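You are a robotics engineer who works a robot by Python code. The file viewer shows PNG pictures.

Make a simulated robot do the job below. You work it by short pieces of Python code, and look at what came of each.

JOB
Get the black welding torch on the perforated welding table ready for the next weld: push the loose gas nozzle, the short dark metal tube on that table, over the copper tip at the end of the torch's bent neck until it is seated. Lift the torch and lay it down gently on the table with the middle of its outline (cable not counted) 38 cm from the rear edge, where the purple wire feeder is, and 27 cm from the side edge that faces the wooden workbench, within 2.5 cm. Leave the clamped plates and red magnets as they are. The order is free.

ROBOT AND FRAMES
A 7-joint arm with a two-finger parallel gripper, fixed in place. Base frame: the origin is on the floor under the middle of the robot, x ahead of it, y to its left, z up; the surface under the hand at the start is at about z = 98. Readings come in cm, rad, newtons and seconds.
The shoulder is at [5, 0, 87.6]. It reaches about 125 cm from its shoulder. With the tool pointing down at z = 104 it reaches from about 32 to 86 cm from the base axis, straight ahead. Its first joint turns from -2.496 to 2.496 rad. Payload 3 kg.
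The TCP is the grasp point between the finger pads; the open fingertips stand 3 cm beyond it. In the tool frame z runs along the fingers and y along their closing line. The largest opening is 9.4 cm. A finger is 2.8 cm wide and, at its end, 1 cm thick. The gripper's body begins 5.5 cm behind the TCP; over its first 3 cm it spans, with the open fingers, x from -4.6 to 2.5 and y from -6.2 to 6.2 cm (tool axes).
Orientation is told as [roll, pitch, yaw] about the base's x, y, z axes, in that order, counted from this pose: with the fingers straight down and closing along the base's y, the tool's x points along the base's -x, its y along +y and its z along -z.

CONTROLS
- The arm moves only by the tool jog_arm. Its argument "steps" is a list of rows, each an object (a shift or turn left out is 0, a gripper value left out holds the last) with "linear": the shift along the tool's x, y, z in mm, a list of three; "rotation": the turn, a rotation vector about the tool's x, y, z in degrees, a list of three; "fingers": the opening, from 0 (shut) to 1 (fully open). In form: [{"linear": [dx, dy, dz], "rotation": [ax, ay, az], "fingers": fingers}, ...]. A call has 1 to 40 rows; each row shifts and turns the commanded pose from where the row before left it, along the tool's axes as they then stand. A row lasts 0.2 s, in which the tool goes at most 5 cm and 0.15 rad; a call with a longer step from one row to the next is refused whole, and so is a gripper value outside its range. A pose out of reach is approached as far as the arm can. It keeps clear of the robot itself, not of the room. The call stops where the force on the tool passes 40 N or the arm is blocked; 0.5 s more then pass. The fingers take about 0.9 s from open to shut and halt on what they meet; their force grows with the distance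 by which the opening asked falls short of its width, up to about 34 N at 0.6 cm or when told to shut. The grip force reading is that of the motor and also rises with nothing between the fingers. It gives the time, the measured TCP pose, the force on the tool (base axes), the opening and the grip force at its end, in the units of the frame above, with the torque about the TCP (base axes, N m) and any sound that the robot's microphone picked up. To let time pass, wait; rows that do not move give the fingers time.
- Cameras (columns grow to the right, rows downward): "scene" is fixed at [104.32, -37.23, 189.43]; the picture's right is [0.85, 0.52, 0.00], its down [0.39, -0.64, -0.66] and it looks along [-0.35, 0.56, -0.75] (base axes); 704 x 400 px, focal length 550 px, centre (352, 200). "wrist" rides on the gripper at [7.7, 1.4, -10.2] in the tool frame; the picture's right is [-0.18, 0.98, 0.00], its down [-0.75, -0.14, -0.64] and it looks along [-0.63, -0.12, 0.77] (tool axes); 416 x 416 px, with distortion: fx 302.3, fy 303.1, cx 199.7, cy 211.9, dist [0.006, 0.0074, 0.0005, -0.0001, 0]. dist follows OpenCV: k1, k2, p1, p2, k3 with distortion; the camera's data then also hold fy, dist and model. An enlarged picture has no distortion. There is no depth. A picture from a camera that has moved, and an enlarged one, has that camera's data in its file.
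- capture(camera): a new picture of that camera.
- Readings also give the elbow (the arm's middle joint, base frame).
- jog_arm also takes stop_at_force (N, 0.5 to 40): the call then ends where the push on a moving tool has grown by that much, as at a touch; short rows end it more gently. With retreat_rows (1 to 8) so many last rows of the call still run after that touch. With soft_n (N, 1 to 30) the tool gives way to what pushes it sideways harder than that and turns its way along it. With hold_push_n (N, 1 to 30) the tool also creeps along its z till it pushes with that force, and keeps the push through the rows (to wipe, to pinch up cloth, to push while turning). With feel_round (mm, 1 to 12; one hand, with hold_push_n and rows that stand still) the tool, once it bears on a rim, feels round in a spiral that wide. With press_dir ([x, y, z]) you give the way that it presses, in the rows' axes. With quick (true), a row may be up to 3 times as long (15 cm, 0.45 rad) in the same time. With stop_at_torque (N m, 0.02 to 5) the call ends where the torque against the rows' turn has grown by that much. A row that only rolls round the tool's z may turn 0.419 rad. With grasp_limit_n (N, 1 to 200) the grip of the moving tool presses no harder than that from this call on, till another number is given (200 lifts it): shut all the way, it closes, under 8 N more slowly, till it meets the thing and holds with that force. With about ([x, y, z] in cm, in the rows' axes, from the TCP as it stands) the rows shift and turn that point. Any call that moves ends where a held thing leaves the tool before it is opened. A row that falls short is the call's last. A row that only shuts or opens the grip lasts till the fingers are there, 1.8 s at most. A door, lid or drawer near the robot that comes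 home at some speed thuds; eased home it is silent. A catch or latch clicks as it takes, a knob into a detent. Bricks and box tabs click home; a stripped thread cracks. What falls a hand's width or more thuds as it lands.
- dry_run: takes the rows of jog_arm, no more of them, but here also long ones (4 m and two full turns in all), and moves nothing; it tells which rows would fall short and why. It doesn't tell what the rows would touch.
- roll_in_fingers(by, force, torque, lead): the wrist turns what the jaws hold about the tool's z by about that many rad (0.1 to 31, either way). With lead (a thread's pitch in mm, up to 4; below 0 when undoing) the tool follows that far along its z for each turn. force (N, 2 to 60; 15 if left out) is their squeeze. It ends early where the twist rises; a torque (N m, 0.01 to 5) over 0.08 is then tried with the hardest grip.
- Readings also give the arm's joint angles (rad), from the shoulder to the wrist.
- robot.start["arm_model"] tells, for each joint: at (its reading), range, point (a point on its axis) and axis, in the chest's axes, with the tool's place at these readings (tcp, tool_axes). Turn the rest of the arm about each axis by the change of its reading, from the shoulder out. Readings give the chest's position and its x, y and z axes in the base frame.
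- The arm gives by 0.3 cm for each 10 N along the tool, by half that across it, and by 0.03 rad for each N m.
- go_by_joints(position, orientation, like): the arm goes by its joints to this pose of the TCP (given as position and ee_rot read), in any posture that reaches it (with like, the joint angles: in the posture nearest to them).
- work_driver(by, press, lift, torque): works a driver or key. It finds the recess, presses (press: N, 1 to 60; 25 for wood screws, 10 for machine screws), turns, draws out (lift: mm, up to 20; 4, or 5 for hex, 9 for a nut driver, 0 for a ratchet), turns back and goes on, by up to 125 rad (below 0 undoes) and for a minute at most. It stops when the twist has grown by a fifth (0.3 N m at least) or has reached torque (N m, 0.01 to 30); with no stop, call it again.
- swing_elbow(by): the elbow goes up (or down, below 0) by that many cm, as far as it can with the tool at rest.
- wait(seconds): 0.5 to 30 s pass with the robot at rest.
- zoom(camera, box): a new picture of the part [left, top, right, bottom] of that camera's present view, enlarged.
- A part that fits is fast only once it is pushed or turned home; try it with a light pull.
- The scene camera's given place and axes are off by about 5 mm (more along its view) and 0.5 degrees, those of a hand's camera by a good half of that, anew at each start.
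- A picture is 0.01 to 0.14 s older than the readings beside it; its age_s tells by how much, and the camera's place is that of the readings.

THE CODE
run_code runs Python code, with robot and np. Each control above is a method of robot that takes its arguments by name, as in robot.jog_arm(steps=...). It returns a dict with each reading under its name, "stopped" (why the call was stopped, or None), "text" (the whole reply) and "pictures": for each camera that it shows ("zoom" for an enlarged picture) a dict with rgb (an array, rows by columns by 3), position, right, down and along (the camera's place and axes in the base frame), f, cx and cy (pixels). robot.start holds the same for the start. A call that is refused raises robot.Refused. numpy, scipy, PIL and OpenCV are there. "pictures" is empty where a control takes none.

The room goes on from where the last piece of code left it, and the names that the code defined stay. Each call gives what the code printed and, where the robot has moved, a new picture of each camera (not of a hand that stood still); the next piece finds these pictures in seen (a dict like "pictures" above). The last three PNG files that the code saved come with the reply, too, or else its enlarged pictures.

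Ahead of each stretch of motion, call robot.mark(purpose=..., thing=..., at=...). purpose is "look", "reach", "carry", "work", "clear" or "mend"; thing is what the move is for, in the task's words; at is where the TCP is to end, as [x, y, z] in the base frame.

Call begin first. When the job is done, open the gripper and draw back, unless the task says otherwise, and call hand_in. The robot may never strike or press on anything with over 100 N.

Request:
begin()

```text
The code runs in /workdir/runs/start0.
time: 0.0
position: [47.1, 35.47, 127.29]
ee_rot: [-0.001, -0.001, 0.001]
contact_force: [-0.5, -0.1, -0.2]
wrist_torque: [-0.04, -0.01, -0.03]
opening: 9.4
gripper_force: 0.0
joint angles: [-0.609, 0.108, -0.051, 0.243, 0.099, 0.614, 0.668]
elbow: [25.88, 18.87, 151.82]
chest position: [0.02, 0.09, 96.38]
chest axes: [[1.0, -0.0004, -0.0001], [0.0004, 1.0, -0.0001], [0.0001, 0.0001, 1.0]]
at 0 s; pictures: scene, wrist
```

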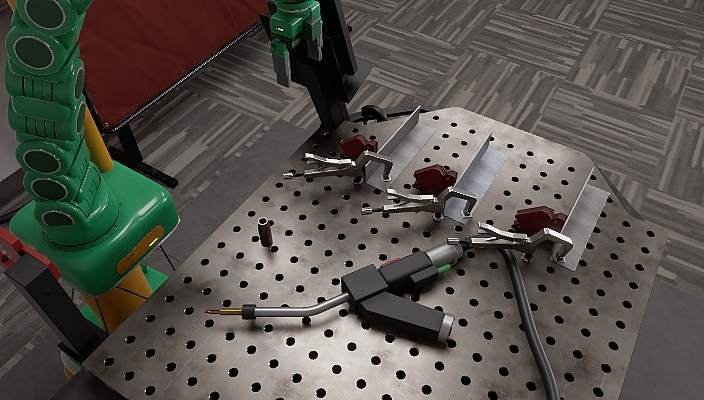

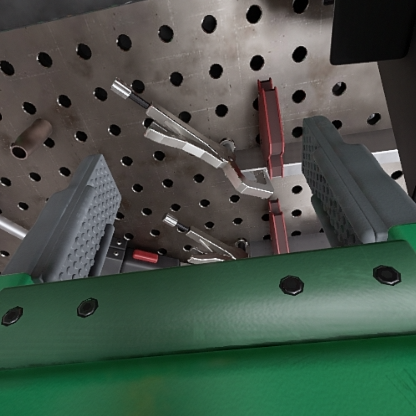

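```python
from PIL import Image
s=robot.start
print({k:v for k,v in s.items() if k not in('pictures',)})
for k,p in s['pictures'].items():
    print(k,{a:b for a,b in p.items() if a!='rgb'})
def save(p,name,scale=1):
    im=Image.fromarray(p['rgb'] if isinstance(p,dict) else p)
    if scale!=1: im=im.resize((int(im.width*scale),int(im.height*scale)),Image.LANCZOS)
    im.save(name)
save(s['pictures']['scene'],'s0.png',2)
z=robot.zoom(camera='scene',box=[180,190,360,350])
print({a:b for a,b in z['pictures']['zoom'].items() if a!='rgb'}, z['pictures']['zoom']['rgb'].shape)
save(z['pictures']['zoom'],'z1.png')
z2=robot.zoom(camera='scene',box=[320,220,540,370])
save(z2['pictures']['zoom'],'z2.png')
```

```text
{'stopped': None, 'text': 'time: 0.0\nposition: [47.1, 35.47, 127.29]\nee_rot: [-0.001, -0.001, 0.001]\ncontact_force: [-0.5, -0.1, -0.2]\nwrist_torque: [-0.04, -0.01, -0.03]\nopening: 9.4\ngripper_force: 0.0\njoint angles: [-0.609, 0.108, -0.051, 0.243, 0.099, 0.614, 0.668]\nelbow: [25.88, 18.87, 151.82]\nchest position: [0.02, 0.09, 96.38]\nchest axes: [[1.0, -0.0004, -0.0001], [0.0004, 1.0, -0.0001], [0.0001, 0.0001, 1.0]]', 'time': 0.0, 'position': [47.1, 35.47, 127.29], 'ee_rot': [-0.001, -0.001, 0.001], 'contact_force': [-0.5, -0.1, -0.2], 'wrist_torque': [-0.04, -0.01, -0.03], 'opening': 9.4, 'gripper_force': 0.0, 'joint angles': [-0.609, 0.108, -0.051, 0.243, 0.099, 0.614, 0.668], 'elbow': [25.88, 18.87, 151.82], 'chest position': [0.02, 0.09, 96.38], 'chest axes': [[1.0, -0.0004, -0.0001], [0.0004, 1.0, -0.0001], [0.0001, 0.0001, 1.0]], 'arm_model': {'at': [-0.60877, 0.10838, -0.05009, 0.24295, 0.09861, 0.61418, 0.66794], 'range': [[-2.46091, 2.46091], [-0.41888, 0.64577], [-0.62832, 0.62832], [-0.29671, 0.64577], [-2.86234, 2.86234], [-0.68068, 0.68068], [-3.00197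, 3.00197]], 'point': [[5.0, -0.01, -8.78], [7.16, 1.5, 15.85], [11.21, 4.82, 31.35], [25.93, 18.68, 55.54], [32.12, 23.56, 57.74], [47.11, 35.37, 50.16], [47.11, 35.37, 44.16]], 'axis': [[0.0001, 0.0001, -1.0], [-1.7157, 2.461, 0.0001], [1.5549, 1.084, -0.6383], [-2.3809, 3.1918, -0.3795], [0.7566, 0.5963, 0.2683], [-1.8569, 2.3562, -0.0001], [0.0, -0.0001, -1.0]], 'slides': [False, False, False, False, False, False, False], 'tcp': [47.11, 35.37, 30.66], 'tool_axes': [[-1.0, 0.0004, 0.0], [0.0004, 1.0, -0.0001], [0.0, -0.0001, -1.0]]}}
scene {'position': array([104.32, -37.23, 189.43]), 'right': array([0.8512, 0.5248, 0.    ]), 'down': array([ 0.3943, -0.6395, -0.66  ]), 'along': array([-0.3464,  0.5618, -0.7512]), 'f': 549.5, 'cx': 352.0, 'cy': 200.0, 'age_s': 0.045}
wrist {'position': array([ 39.59,  36.76, 137.47]), 'right': array([ 1.842e-01,  9.829e-01, -8.000e-04]), 'down': array([ 0.7537, -0.1408,  0.642 ]), 'along': array([ 0.6309, -0.1189, -0.7667]), 'f': 302.3, 'cx': 199.7, 'cy': 211.9, 'fy': 303.1, 'dist': array([ 0.006 ,  0.0074,  0.0005, -0.0001,  0.    ]), 'model': 'radial', 'age_s': 0.031}
{'position': array([104.32, -37.23, 189.43]), 'right': array([0.8512, 0.5248, 0.    ]), 'down': array([ 0.3943, -0.6395, -0.66  ]), 'along': array([-0.3464,  0.5618, -0.7512]), 'f': 1373.7, 'cx': 557.0, 'cy': 25.0, 'age_s': 0.045} (400, 704, 3)
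at 0 s; pictures: s0.png, z1.png, z2.png
```

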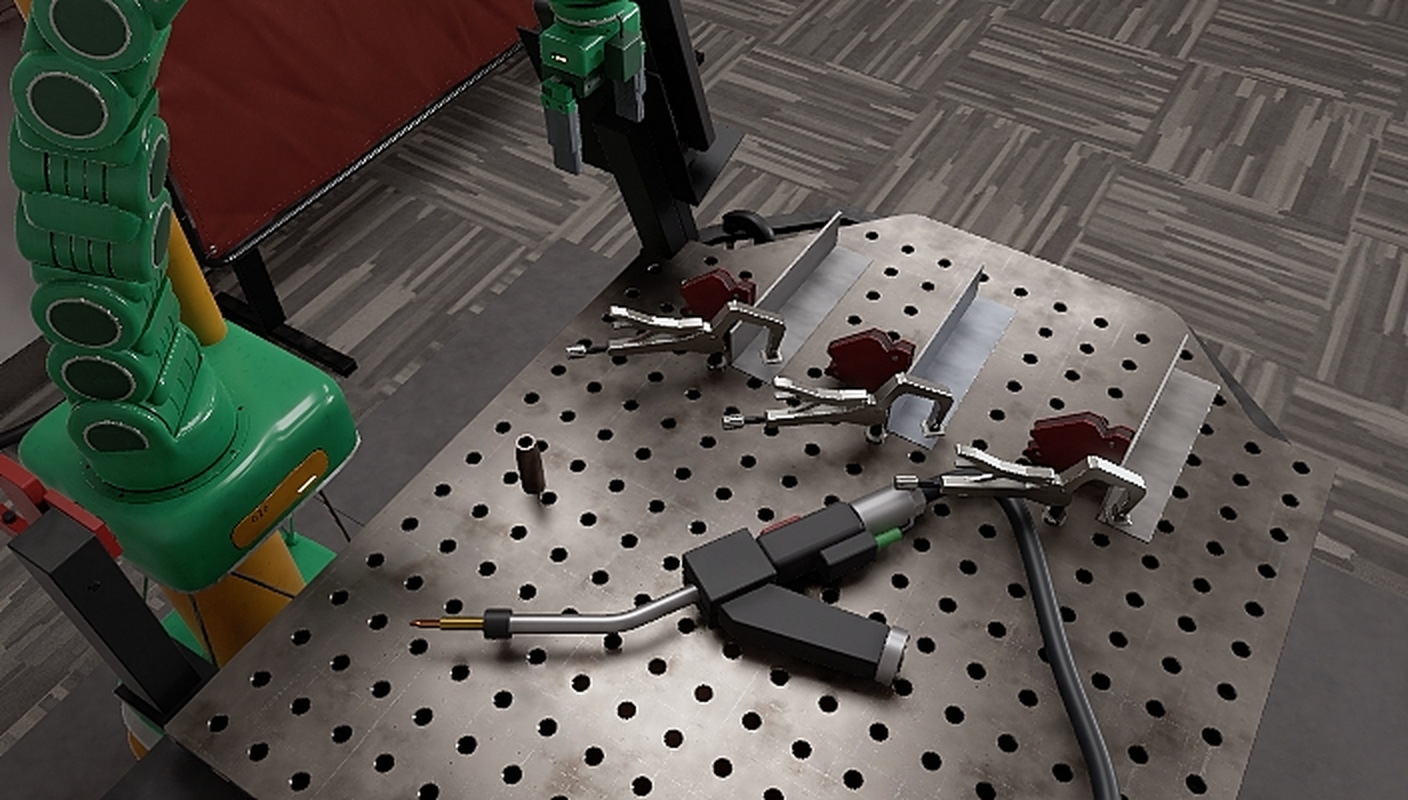

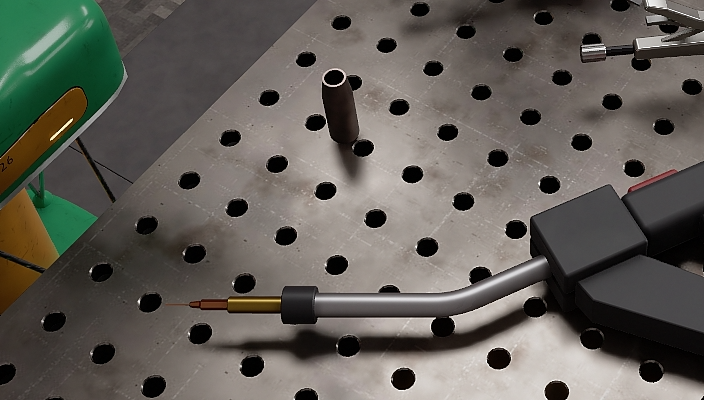

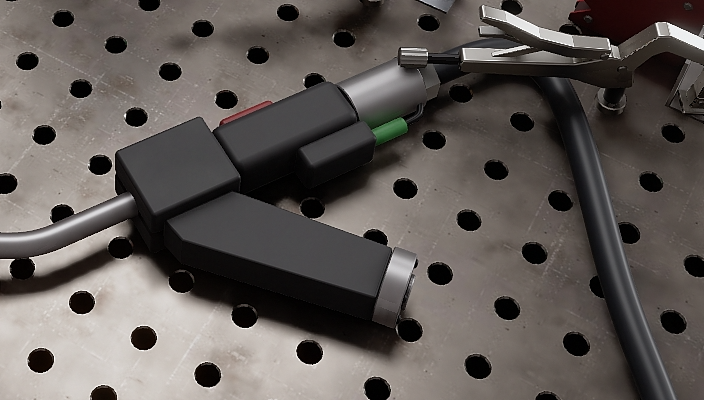

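```python
import cv2
def ray(p,u,v):
    if 'dist' in p and p.get('dist') is not None:
        K=np.array([[p['f'],0,p['cx']],[0,p.get('fy',p['f']),p['cy']],[0,0,1]])
        x,y=cv2.undistortPoints(np.array([[[u,v]]],float),K,np.array(p['dist'],float))[0,0]
    else:
        x=(u-p['cx'])/p['f']; y=(v-p['cy'])/p.get('fy',p['f'])
    d=np.array(p['along'])+x*np.array(p['right'])+y*np.array(p['down'])
    return np.array(p['position'],float),d/np.linalg.norm(d)
def bp(p,u,v,z):
    o,d=ray(p,u,v); return o+d*(z-o[2])/d[2]
def proj(p,P):
    P=np.atleast_2d(P)-np.array(p['position'])
    x=P@np.array(p['right']);y=P@np.array(p['down']);z=P@np.array(p['along'])
    x=x/z;y=y/z
    if p.get('dist') is not None:
        k1,k2,p1,p2,k3=p['dist']; r2=x*x+y*y; f=1+k1*r2+k2*r2**2+k3*r2**3
        x,y=x*f+2*p1*x*y+p2*(r2+2*x*x), y*f+p1*(r2+2*y*y)+2*p2*x*y
    return np.stack([p['cx']+p['f']*x,p['cy']+p.get('fy',p['f'])*y],-1), z
def ortho(p,z,x0,x1,y0,y1,s=8):
    # image: right = -y, up=+x
    xs=np.arange(x1,x0,-1/s); ys=np.arange(y1,y0,-1/s)
    X,Y=np.meshgrid(xs,ys,indexing='ij')
    uv,zz=proj(p,np.stack([X.ravel(),Y.ravel(),np.full(X.size,z)],-1))
    uv[zz<=0]=-100
    m=uv.reshape(X.shape+(2,)).astype(np.float32)
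    im=cv2.remap(p['rgb'],m[...,0],m[...,1],cv2.INTER_CUBIC)
    im=np.ascontiguousarray(im)
    for x in range(int(np.ceil(x0/10)*10),int(x1)+1,10):
        r=int((x1-x)*s); cv2.line(im,(0,r),(12,r),(255,255,0),1); cv2.putText(im,str(x),(14,r+4),0,0.4,(255,255,0),1)
    for y in range(int(np.ceil(y0/10)*10),int(y1)+1,10):
        c=int((y1-y)*s); cv2.line(im,(c,0),(c,12),(255,255,0),1); cv2.putText(im,str(y),(c-8,24),0,0.4,(255,255,0),1)
    return im
S0=s['pictures']['scene']; W0=s['pictures']['wrist']
save(ortho(S0,98,10,120,-45,80),'o1.png')
save(ortho(W0,98,10,120,-45,80),'o2.png')
save(W0,'w0.png',2)
```

```text
at 0 s; pictures: o1.png, o2.png, w0.png
```

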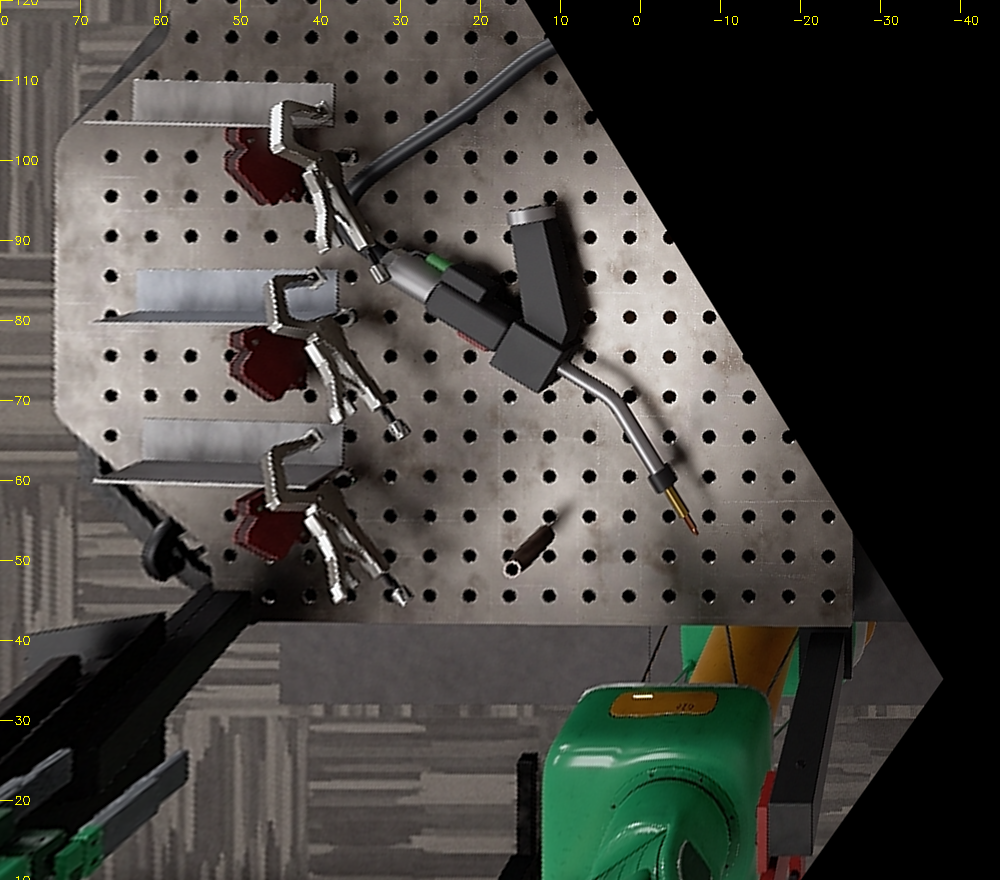

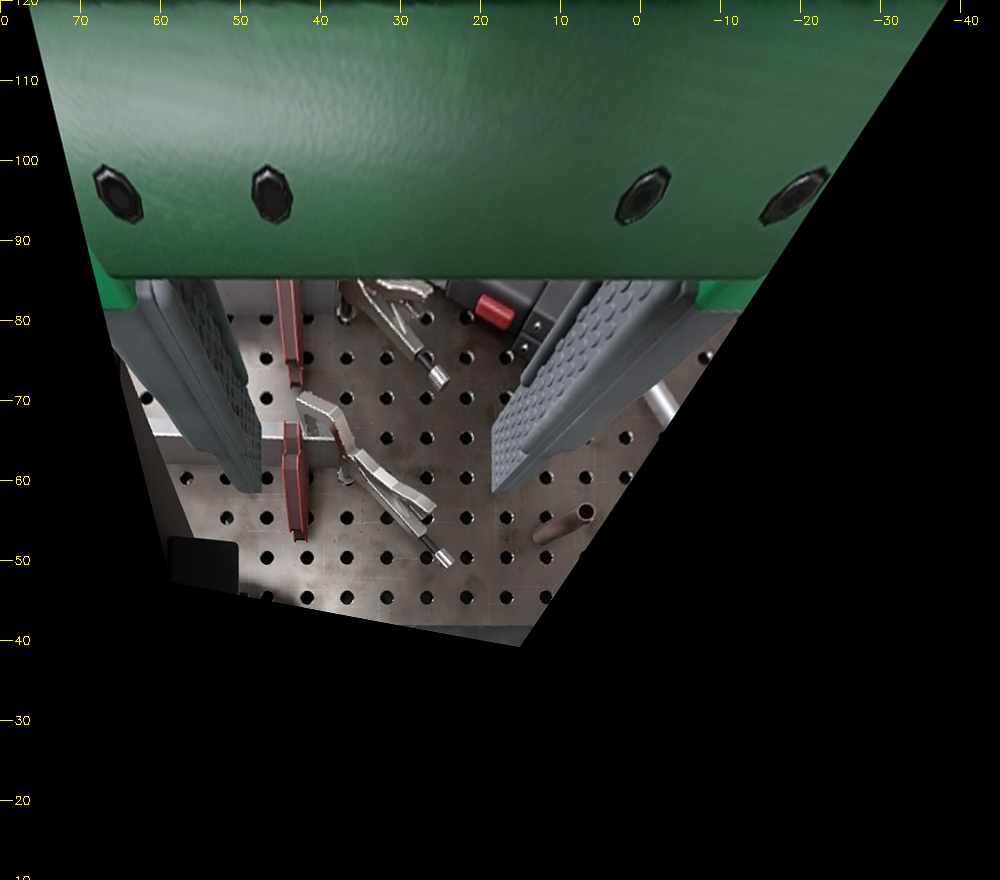

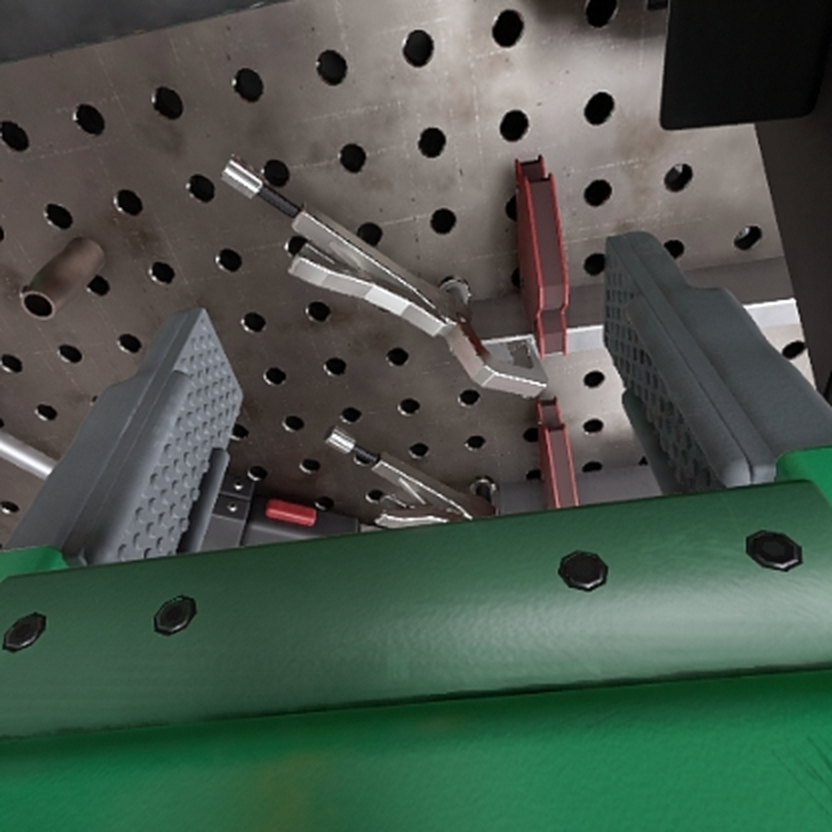

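```python
def Z(cam,box,name=None):
    p=robot.zoom(camera=cam,box=box)['pictures']['zoom']
    if name: save(p,name)
    return p
a=Z('scene',[0,220,200,400],'z1.png')
b=Z('scene',[520,150,704,400],'z2.png')
c=Z('scene',[0,0,380,220],'z3.png')
```

```text
at 0 s; pictures: z1.png, z2.png, z3.png
```

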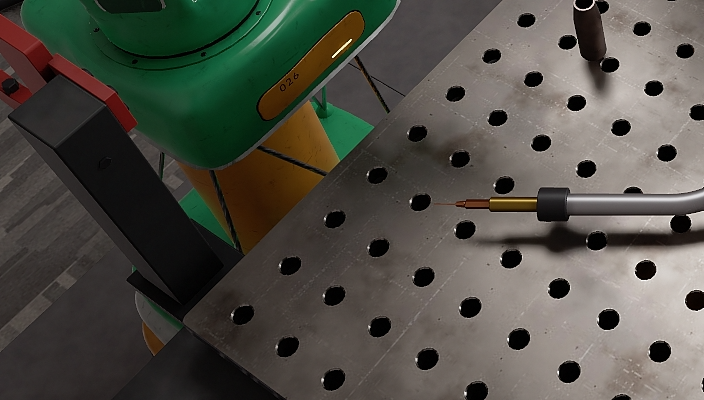

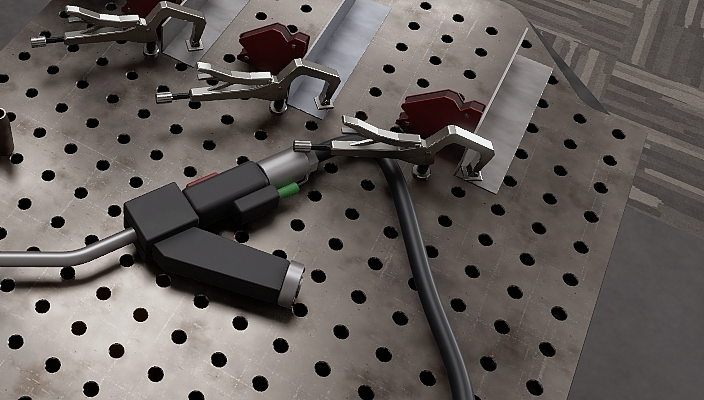

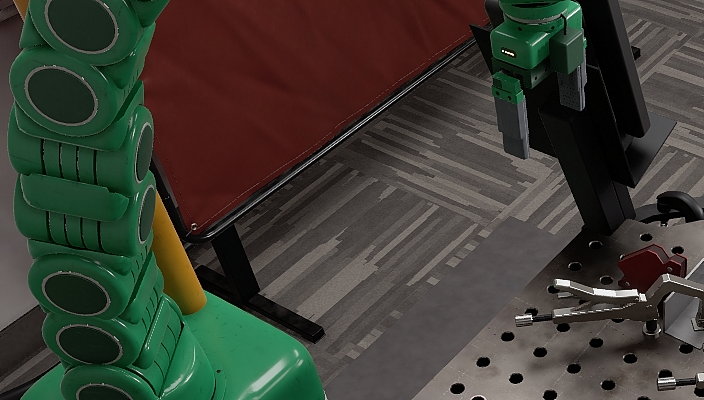

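```python
Zn=Z('scene',[207,199,324,266],'z1.png')
Zt=Z('scene',[185,279,302,346],'z2.png')
Zl=Z('scene',[0,60,120,260],'z3.png')
print(Zn['f'],Zt['f'])
```

```text
3280.6 3280.6
at 0 s; pictures: z1.png, z2.png, z3.png
```

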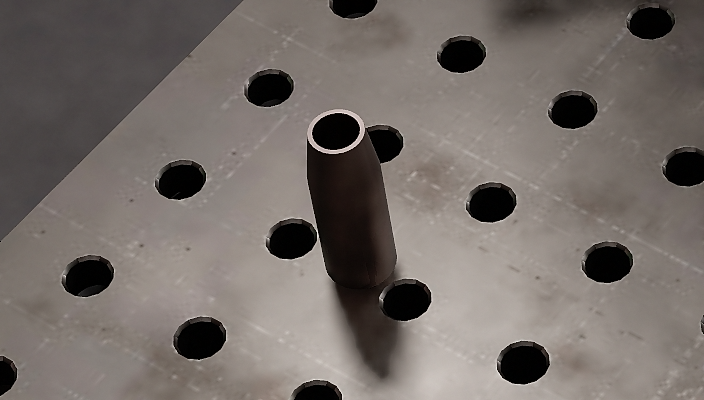

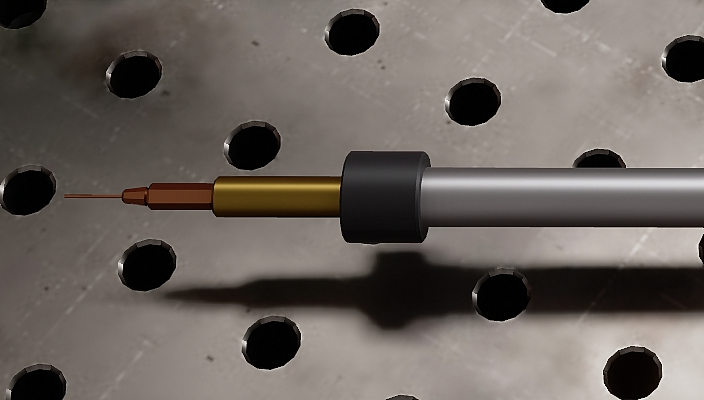

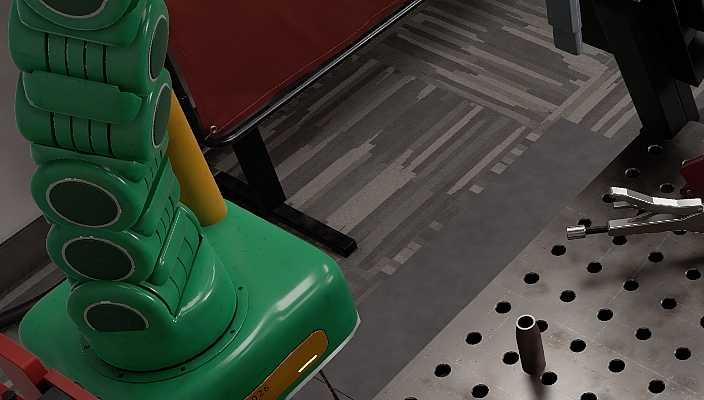

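```python
Wn=Z('wrist',[0,103,70,173],'z1.png')
Wt=Z('wrist',[90,200,190,300],'z2.png')
Zb=Z('scene',[400,215,517,282],'z3.png')
print({a:b for a,b in Wn.items() if a!='rgb'})
```

```text
{'position': array([ 39.59,  36.76, 137.47]), 'right': array([ 1.842e-01,  9.829e-01, -8.000e-04]), 'down': array([ 0.7537, -0.1408,  0.642 ]), 'along': array([ 0.6309, -0.1189, -0.7667]), 'f': 1804.5, 'cx': 1187.4, 'cy': 646.8, 'age_s': 0.031}
at 0 s; pictures: z1.png, z2.png, z3.png
```

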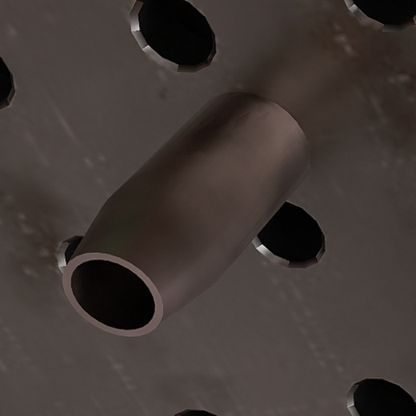

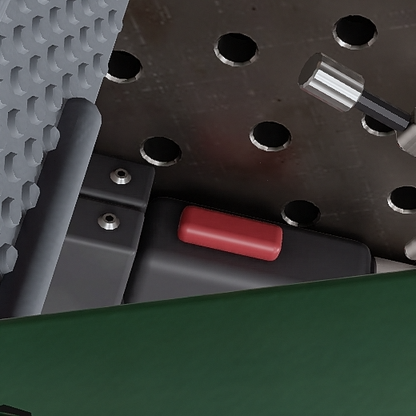

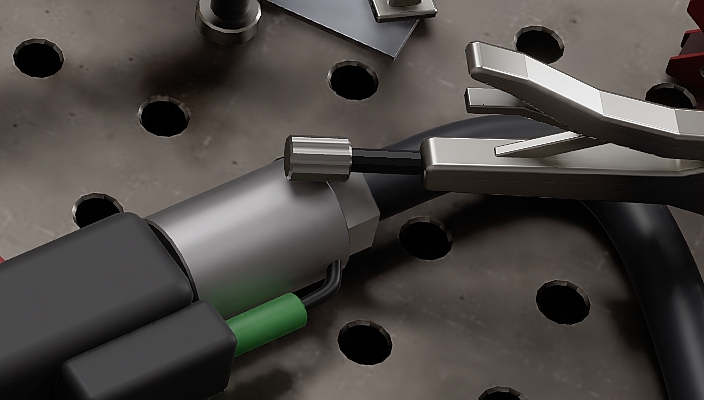

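```python
from scipy.spatial.transform import Rotation as Rot, Slerp
from scipy.optimize import least_squares
R0=np.diag([-1.,1,-1])
def Rtool(e): return Rot.from_euler('xyz',e).as_matrix()@R0
def eul(R): return Rot.from_matrix(R@R0.T).as_euler('xyz')
def patch(p,c,half=1.8,s=20):
    g=np.arange(-half,half+1e-6,1/s)
    X,Y=np.meshgrid(c[0]+g,c[1]+g,indexing='ij')
    uv,zz=proj(p,np.stack([X.ravel(),Y.ravel(),np.full(X.size,c[2])],-1))
    H,W=p['rgb'].shape[:2]
    if zz.min()<=0 or uv[:,0].min()<1 or uv[:,1].min()<1 or uv[:,0].max()>W-2 or uv[:,1].max()>H-2: return None,g
    m=(uv.reshape(X.shape+(2,))-0.5).astype(np.float32)
    return cv2.remap(cv2.cvtColor(p['rgb'],cv2.COLOR_RGB2GRAY),m[...,0],m[...,1],cv2.INTER_LINEAR),g
def holes(p,x0=45.4,y0=1.4,z=98,pc=None):
    out=[]; q=pc or p
    for i in range(0,16):
        for j in range(-5,14):
            c=np.array([x0+5*i,y0+5*j,z])
            im,g=patch(q,c)
            if im is None: continue
            im=cv2.GaussianBlur(im,(0,0),1.0).astype(float)
            bg=np.median(im); lo=np.percentile(im,3)
            if bg-lo<25 or lo>0.45*bg: continue
            m=(im<lo+0.55*(bg-lo)).astype(np.uint8)
            cs,_=cv2.findContours(m,cv2.RETR_EXTERNAL,cv2.CHAIN_APPROX_NONE)
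            if not cs: continue
            k=max(cs,key=cv2.contourArea)[:,0,:].astype(float)
            if len(k)<40 or k.min()<1 or k.max()>len(g)-2: continue
            A=np.c_[2*k,np.ones(len(k))]; sol=np.linalg.lstsq(A,(k**2).sum(1),rcond=None)[0]
            r=np.sqrt(sol[2]+sol[0]**2+sol[1]**2); res=np.std(np.hypot(k[:,0]-sol[0],k[:,1]-sol[1])-r)
            if not(13<r<20) or res>0.9: continue
            P=c+np.array([g[0]+sol[1]/20,g[0]+sol[0]/20,0])
            out.append((i,j,proj(q,P)[0][0],r/20,P))
    return out
scz=[Z('scene',b) for b in ([70,266,305,400],[250,266,485,400],[440,266,675,400],[170,160,405,294],[440,140,675,274],[300,90,535,224])]+[Zn,Zt]
SH=[(p,holes(p)) for p in scz]
print([len(h) for p,h in SH], np.mean([a[3] for p,h in SH for a in h]))
Wz=[W0,Z('wrist',[0,0,208,208]),Z('wrist',[150,0,400,250])]
WH=[(p,holes(p)) for p in Wz]
print([len(h) for p,h in WH])
def corr(p,c):
    M=np.stack([p['right'],p['down'],p['along']],1)
    U,_,Vt=np.linalg.svd(M); M=U@Vt
    M2=M@Rot.from_rotvec(c[3:6]).as_matrix()
    q=dict(p); q['position']=np.array(p['position'])+M@c[:3]; q['right'],q['down'],q['along']=M2.T
    return q
def gridP(x,i,j):
    c,s_=np.cos(x[3]),np.sin(x[3]); a,b=x[4]*np.asarray(i,float),x[4]*np.asarray(j,float)
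    return np.stack([x[0]+c*a-s_*b,x[1]+s_*a+c*b,x[2]+0*a],-1)
def calib(verbose=True):
    def res(x):
        r=[]
        for L,c in((SH,x[5:11]),(WH,x[11:17])):
            for p,h in L:
                if not h: continue
                q=corr(p,c); P=gridP(x,[a[0] for a in h],[a[1] for a in h])
                uv,zz=proj(q,P)
                r.append((((uv-np.array([a[2] for a in h]))*zz[:,None]/p['f'])/0.04).ravel())
        r.append(x[5:8]/np.array([.5,.5,.8])); r.append(x[8:11]/0.009); r.append(x[11:14]/0.3); r.append(x[14:17]/0.005); r.append([(x[4]-5)/0.03,(x[2]-98)/0.5])
        return np.concatenate(r)
    x=np.r_[45.4,1.4,98,0,5,np.zeros(12)]
    so=least_squares(res,x,loss='soft_l1')
    if verbose:
        print('grid',so.x[:5].round(3),'\nscene',so.x[5:11].round(4),'\nwrist',so.x[11:].round(4),'rms',np.sqrt(np.mean(so.fun**2)))
        print('sd',np.sqrt(np.diag(np.linalg.inv(so.jac.T@so.jac))).round(3))
    return so.x
CX=calib()
SC=lambda p:corr(p,CX[5:11]); WC=lambda p:corr(p,CX[11:17])
def tri(obs):
    A=np.zeros((3,3));b=np.zeros(3);rs=[]
    for p,u,v in obs:
        o,d=ray(p,u,v); M=np.eye(3)-np.outer(d,d); A+=M;b+=M@o; rs.append((o,M))
    P=np.linalg.solve(A,b); return P,[round(float(np.linalg.norm(M@(P-o))),3) for o,M in rs]
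print('nozzle top',tri([(SC(Zn),336,131.5),(WC(Wn),113,294)]))
print('base',bp(SC(Zn),361,262,CX[2]),bp(WC(Wn),257,140,CX[2]))
for nm,uv in dict(wire=(64,196),tip=(123,196),brass=(214,196.5),collar=(345,197),neck=(700,198)).items():
    print(nm,[bp(SC(Zt),*uv,CX[2]+h).round(2) for h in (2,3)])
```

```text
[17, 16, 23, 30, 14, 17, 9, 3] 0.8242447739048947
[14, 11, 15]
grid [ 4.5444e+01  1.3140e+00  9.7953e+01 -1.0000e-03  4.9920e+00] 
scene [ 0.0482 -0.2537 -0.2239 -0.0014 -0.0022 -0.001 ] 
wrist [-0.0425 -0.027   0.0562 -0.0033 -0.0101 -0.0022] rms 0.34719250543385904
sd [0.277 0.307 0.289 0.004 0.023 0.396 0.289 0.532 0.    0.003 0.003 0.284
 0.268 0.263 0.002 0.003 0.003]
nozzle top (array([ 53.14103315,  11.74383724, 105.23593844]), [0.019, 0.019])
base [53.10094099 11.78534093 97.95273637] [53.14485217 11.67511772 97.95273637]
wire [array([52.66, -8.85, 99.95]), array([ 53.24,  -9.17, 100.95])]
tip [array([54.22, -7.89, 99.95]), array([ 54.77,  -8.22, 100.95])]
brass [array([56.62, -6.43, 99.95]), array([ 57.15,  -6.77, 100.95])]
collar [array([60.07, -4.31, 99.95]), array([ 60.57,  -4.67, 100.95])]
neck [array([69.42,  1.43, 99.95]), array([ 69.81,   1.  , 100.95])]
at 0 s; pictures: 018_zoom.png, 019_zoom.png, 020_zoom.png
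```

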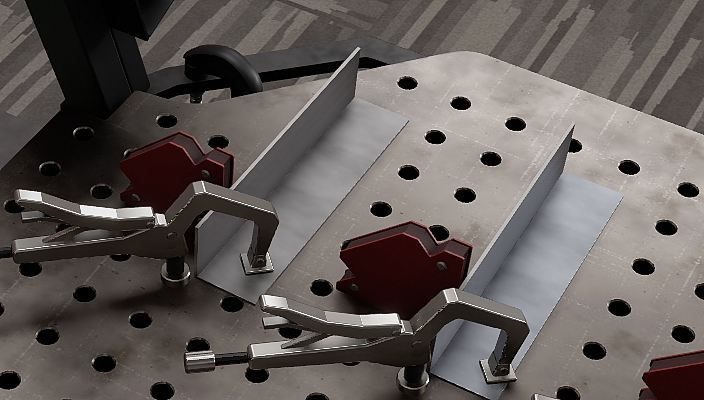

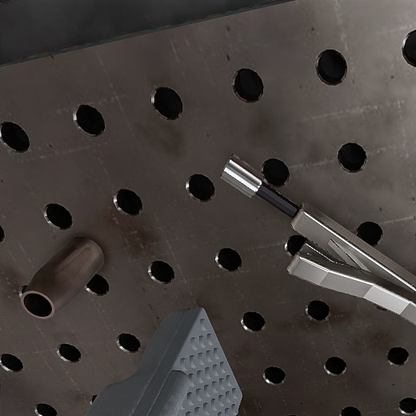

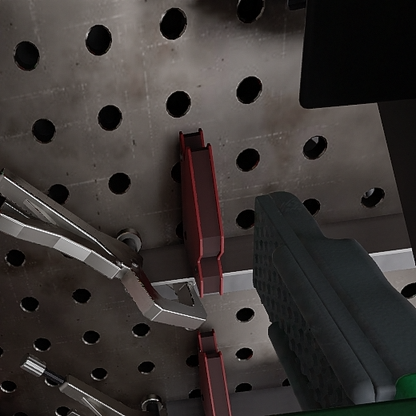

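```python
Wk=Z('wrist',[0,195,70,265],'z1.png')
Zh=Z('scene',[230,0,380,100],'z2.png')
Zm=Z('scene',[300,235,476,355],'z3.png')
print({a:b for a,b in Zm.items() if a!='rgb'})
```

```text
{'position': array([104.32, -37.23, 189.43]), 'right': array([0.8512, 0.5248, 0.    ]), 'down': array([ 0.3943, -0.6395, -0.66  ]), 'along': array([-0.3464,  0.5618, -0.7512]), 'f': 1831.7, 'cx': 232.0, 'cy': -116.7, 'age_s': 0.045}
at 0 s; pictures: z1.png, z2.png, z3.png
```

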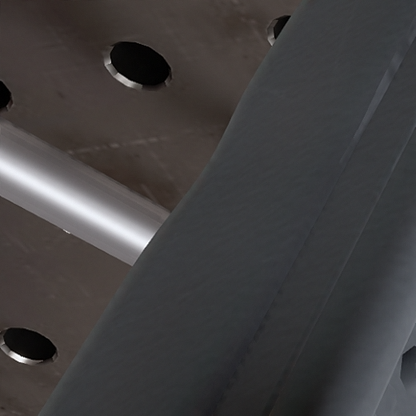

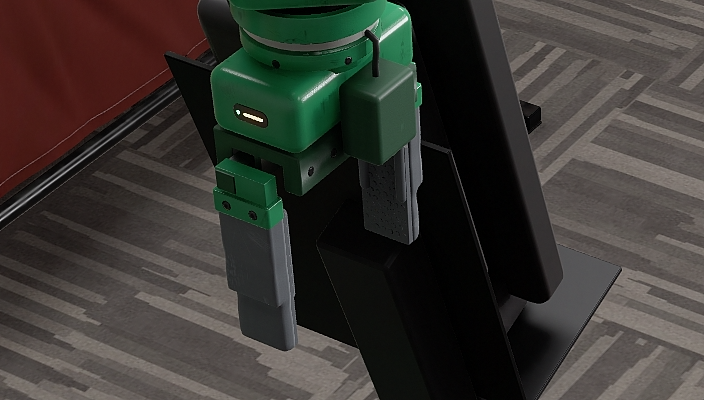

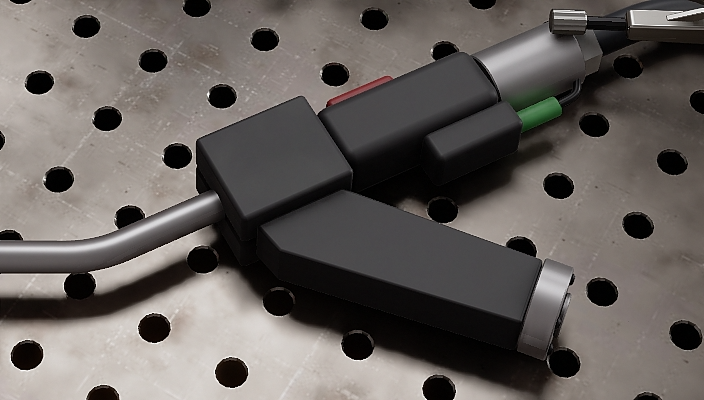

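```python
np.set_printoptions(suppress=True,precision=3,linewidth=150)
def plane(p,a,b):
    o,d1=ray(p,*a);_,d2=ray(p,*b); n=np.cross(d1,d2); n/=np.linalg.norm(n); return n,n@o
def hit(p,uv,pl):
    o,d=ray(p,*uv); return o+d*(pl[1]-pl[0]@o)/(pl[0]@d)
pl=plane(SC(Zt),(64,196),(700,198))
print('neck',hit(WC(Wk),(0,158),pl),hit(WC(Wk),(132,226),pl))
print('red',tri([(SC(Zm),360,89),(WC(Wt),231,237)]))
print('clamp2 end',tri([(SC(scz[5]),199,361),(WC(Wt),331,81)]))
print('clamp1 end',tri([(SC(S0),288,175.5),(WC(W0),120.5,88.5)]),'lever',tri([(SC(S0),305,155),(WC(W0),147,134)]))
for h in (5,6):
  print(h,[bp(SC(Zm),*uv,97.95+h).round(1) for uv in [(196,139),(303,96),(351,173),(245,219)]])
print('block corner',tri([(SC(Zm),303,96),(WC(Wt),126,300)]))
for nm,uv in dict(neckroot=(222,203),bend=(95,255),rear=(590,48),flange=(558,312)).items(): print(nm,bp(SC(Zm),*uv,100.9))
print('corner',bp(SC(a),184,322,97.95),bp(SC(a),288,399,97.95),bp(SC(a),500,2,97.95))
print('far',bp(SC(b),568,399,97.95),bp(SC(b),648,130,97.95))
print('post',[bp(SC(a),*uv,z).round(1) for z in (115,125) for uv in [(8,115),(60,77),(115,113),(55,152)]])
print('post base',[bp(SC(a),*uv,97).round(1) for uv in [(181,304),(223,265)]])
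```

```text
neck [ 65.715  -1.641 101.151] [ 68.821   0.35  101.024]
red (array([ 78.169,  19.054, 101.186]), [0.035, 0.035])
clamp2 end (array([ 68.417,  26.198, 103.28 ]), [0.002, 0.002])
clamp1 end (array([ 48.805,  25.782, 103.397]), [0.041, 0.041]) lever (array([ 51.964,  28.543, 108.951]), [0.078, 0.078])
5 [array([ 72.5,  10.2, 103. ]), array([ 76.2,  15.8, 103. ]), array([ 81. ,  12.8, 103. ]), array([ 77.6,   7.2, 103. ])]
6 [array([ 72.9,   9.6, 104. ]), array([ 76.5,  15.2, 104. ]), array([ 81.3,  12.2, 104. ]), array([ 77.9,   6.7, 104. ])]
block corner (array([ 76.965,  15.106, 104.713]), [0.401, 0.401])
neckroot [ 75.301   8.457 100.9  ]
bend [ 71.126   2.012 100.9  ]
rear [ 88.348  29.093 100.9  ]
flange [ 94.156  12.213 100.9  ]
corner [ 41.912 -26.551  97.95 ] [ 53.554 -26.579  97.95 ] [41.804 11.724 97.95 ]
far [123.67   16.856  97.95 ] [123.525  58.943  97.95 ]
post [array([ 29.8, -24.5, 115. ]), array([ 30.1, -20.3, 115. ]), array([ 36.3, -20.2, 115. ]), array([ 35.4, -24.7, 115. ]), array([ 39.8, -26.2, 125. ]), array([ 40. , -22.5, 125. ]), array([ 45.4, -22.5, 125. ]), array([ 44.6, -26.4, 125. ])]
post base [array([ 39.8, -25.5,  97. ]), array([ 40. , -21.4,  97. ])]
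at 0 s; pictures: none, as the robot has not moved
```

```python
def gam(p,g=0.55): return (255*(p['rgb']/255.)**g).astype(np.uint8)
Zp=Z('scene',[0,215,200,315]); save(gam(Zp),'z1.png',1.5)
Zq=Z('scene',[0,290,194,400]); save(gam(Zq),'z2.png',1.5)
Zr=Z('scene',[230,0,430,140]); save(gam(Zr),'z3.png',1.5)
```

```text
at 0 s; pictures: z1.png, z2.png, z3.png
```

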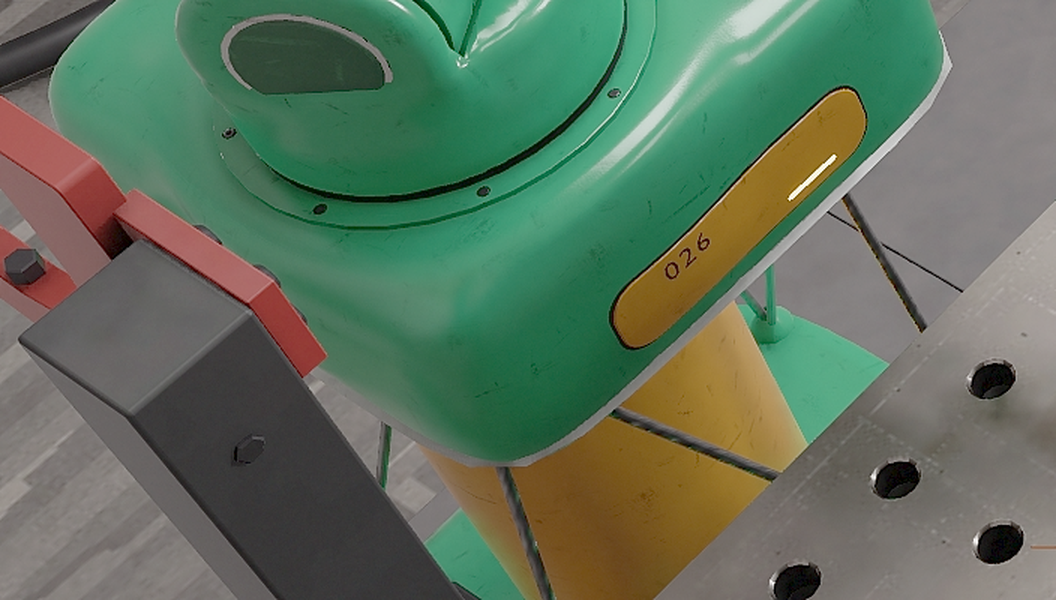

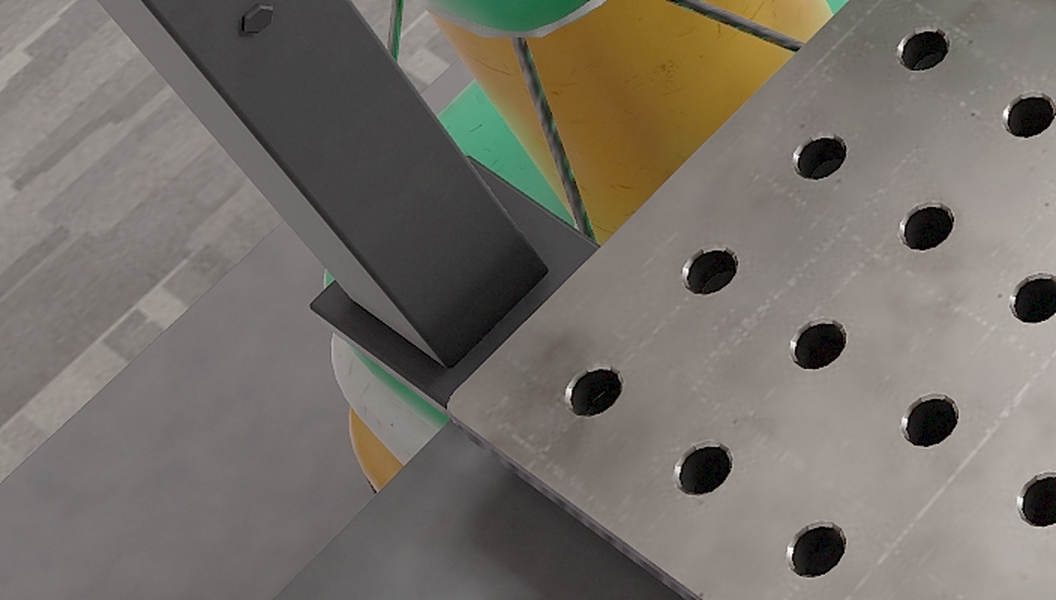

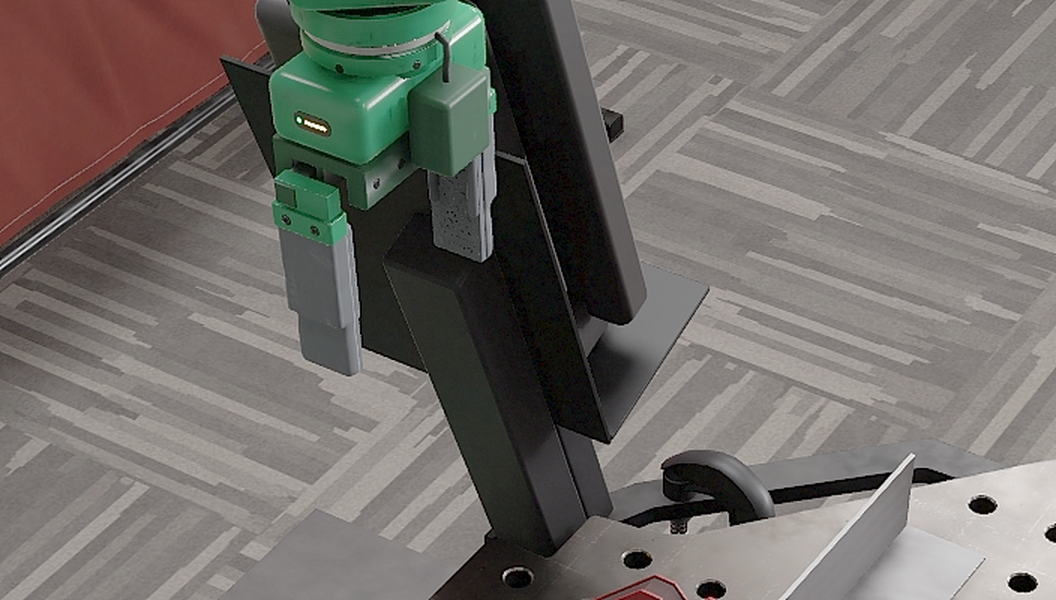

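```python
ZT=97.95
last=s
def pose(r=None):
    r=r or last; return np.array(r['position'],float),Rtool(r['ee_rot'])
def rows_from(poses,start,fing=None):
    p,R=start; rows=[]
    for k,(q,Q) in enumerate(poses):
        row={'linear':[float(v) for v in (R.T@(q-p)*10)],'rotation':[float(v) for v in np.degrees(Rot.from_matrix(R.T@Q).as_rotvec())]}
        if fing is not None:
            f=fing[k] if hasattr(fing,'__len__') else fing
            if f is not None: row['fingers']=float(f)
        rows.append(row); p,R=q,Q
    return rows
Rz=lambda d:Rot.from_euler('z',d,degrees=True).as_matrix()
Ry=lambda d:Rot.from_euler('y',d,degrees=True).as_matrix()
Rx=lambda d:Rot.from_euler('x',d,degrees=True).as_matrix()
def Rori(yaw,fwd,lean=0): # fwd: tool z tilts toward +yaw direction; lean: hand leans to the left
    return Rz(yaw)@Rx(-lean)@Ry(-fwd)@R0
NZ=np.array([53.14,11.74,ZT]); dax=np.array([np.cos(np.radians(31.6)),np.sin(np.radians(31.6)),0]); TIP=np.array([54.9,-8.3,101.2])
print(Rori(31.6,22,14)[:,2])
print('wall',bp(SC(S0),0,182,0),bp(SC(S0),22,168,0),'curtain',bp(SC(S0),175,183,0))
for aa in (65,68,72):
  for yaw in (20,0,-20,-40):
    Rp=Rori(yaw,-aa); G=NZ+[0,0,3.8]; Pp=G-1.5*Rp[:,2]
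    Ri=Rori(31.6,90-aa,14); Pi=TIP-6.3*dax-1.5*Ri[:,2]
    r=robot.dry_run(steps=rows_from([(Pp-6*Rp[:,2]+[0,0,2],Rp),(Pp,Rp),(Pp+[0,0,6],Rp),(Pi+[0,0,5],Ri),(Pi,Ri)],pose()))
    print(aa,yaw,r['text'])
```

```text
[ 0.437  0.005 -0.9  ]
wall [-131.015   26.094    0.   ] [-130.167   37.528    0.   ] curtain [-60.098  69.177   0.   ]
65 20 would fall short: row 1, 2, 3, 4 (row 1: joint 6 at its end (1 is at the shoulder); short by 24.1 cm and 0.89 rad; another posture of the arm reaches the last pose)
65 0 would fall short: row 1, 2, 3, 4 (row 1: joint 6 at its end (1 is at the shoulder); short by 23.3 cm and 0.785 rad; another posture of the arm reaches the last pose)
65 -20 would fall short: row 1, 2, 3, 4 (row 1: joint 6 at its end (1 is at the shoulder); short by 19.7 cm and 0.663 rad; another posture of the arm reaches the last pose)
65 -40 would fall short: row 1, 2, 3, 4 (row 1: joint 6 at its end (1 is at the shoulder); short by 11.1 cm and 0.401 rad; another posture of the arm reaches the last pose)
68 20 would fall short: row 1, 2, 3, 4 (row 1: joint 6 at its end (1 is at the shoulder); short by 24.7 cm and 0.942 rad; another posture of the arm reaches the last pose)
68 0 would fall short: row 1, 2, 3, 4 (row 1: joint 6 at its end (1 is at the shoulder); short by 24.1 cm and 0.855 rad; another posture of the arm reaches the last pose)
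68 -20 would fall short: row 1, 2, 3, 4 (row 1: joint 6 at its end (1 is at the shoulder); short by 21.1 cm and 0.733 rad; another posture of the arm reaches the last pose)
68 -40 would fall short: row 1, 2, 3, 4 (row 1: joint 6 at its end (1 is at the shoulder); short by 12.9 cm and 0.471 rad; another posture of the arm reaches the last pose)
72 20 would fall short: row 1, 2, 3, 4 (row 1: joint 6 at its end (1 is at the shoulder); short by 25.5 cm and 1.03 rad; another posture of the arm reaches the last pose)
72 0 would fall short: row 1, 2, 3, 4 (row 1: joint 6 at its end (1 is at the shoulder); short by 25.1 cm and 0.908 rad; another posture of the arm reaches the last pose)
72 -20 would fall short: row 1, 2, 3, 4 (row 1: joint 6 at its end (1 is at the shoulder); short by 22.5 cm and 0.803 rad; another posture of the arm reaches the last pose)
72 -40 would fall short: row 1, 2, 3, 4 (row 1: joint 6 at its end (1 is at the shoulder); short by 14.9 cm and 0.559 rad; another posture of the arm reaches the last pose)
at 0 s; pictures: scene, wrist
```

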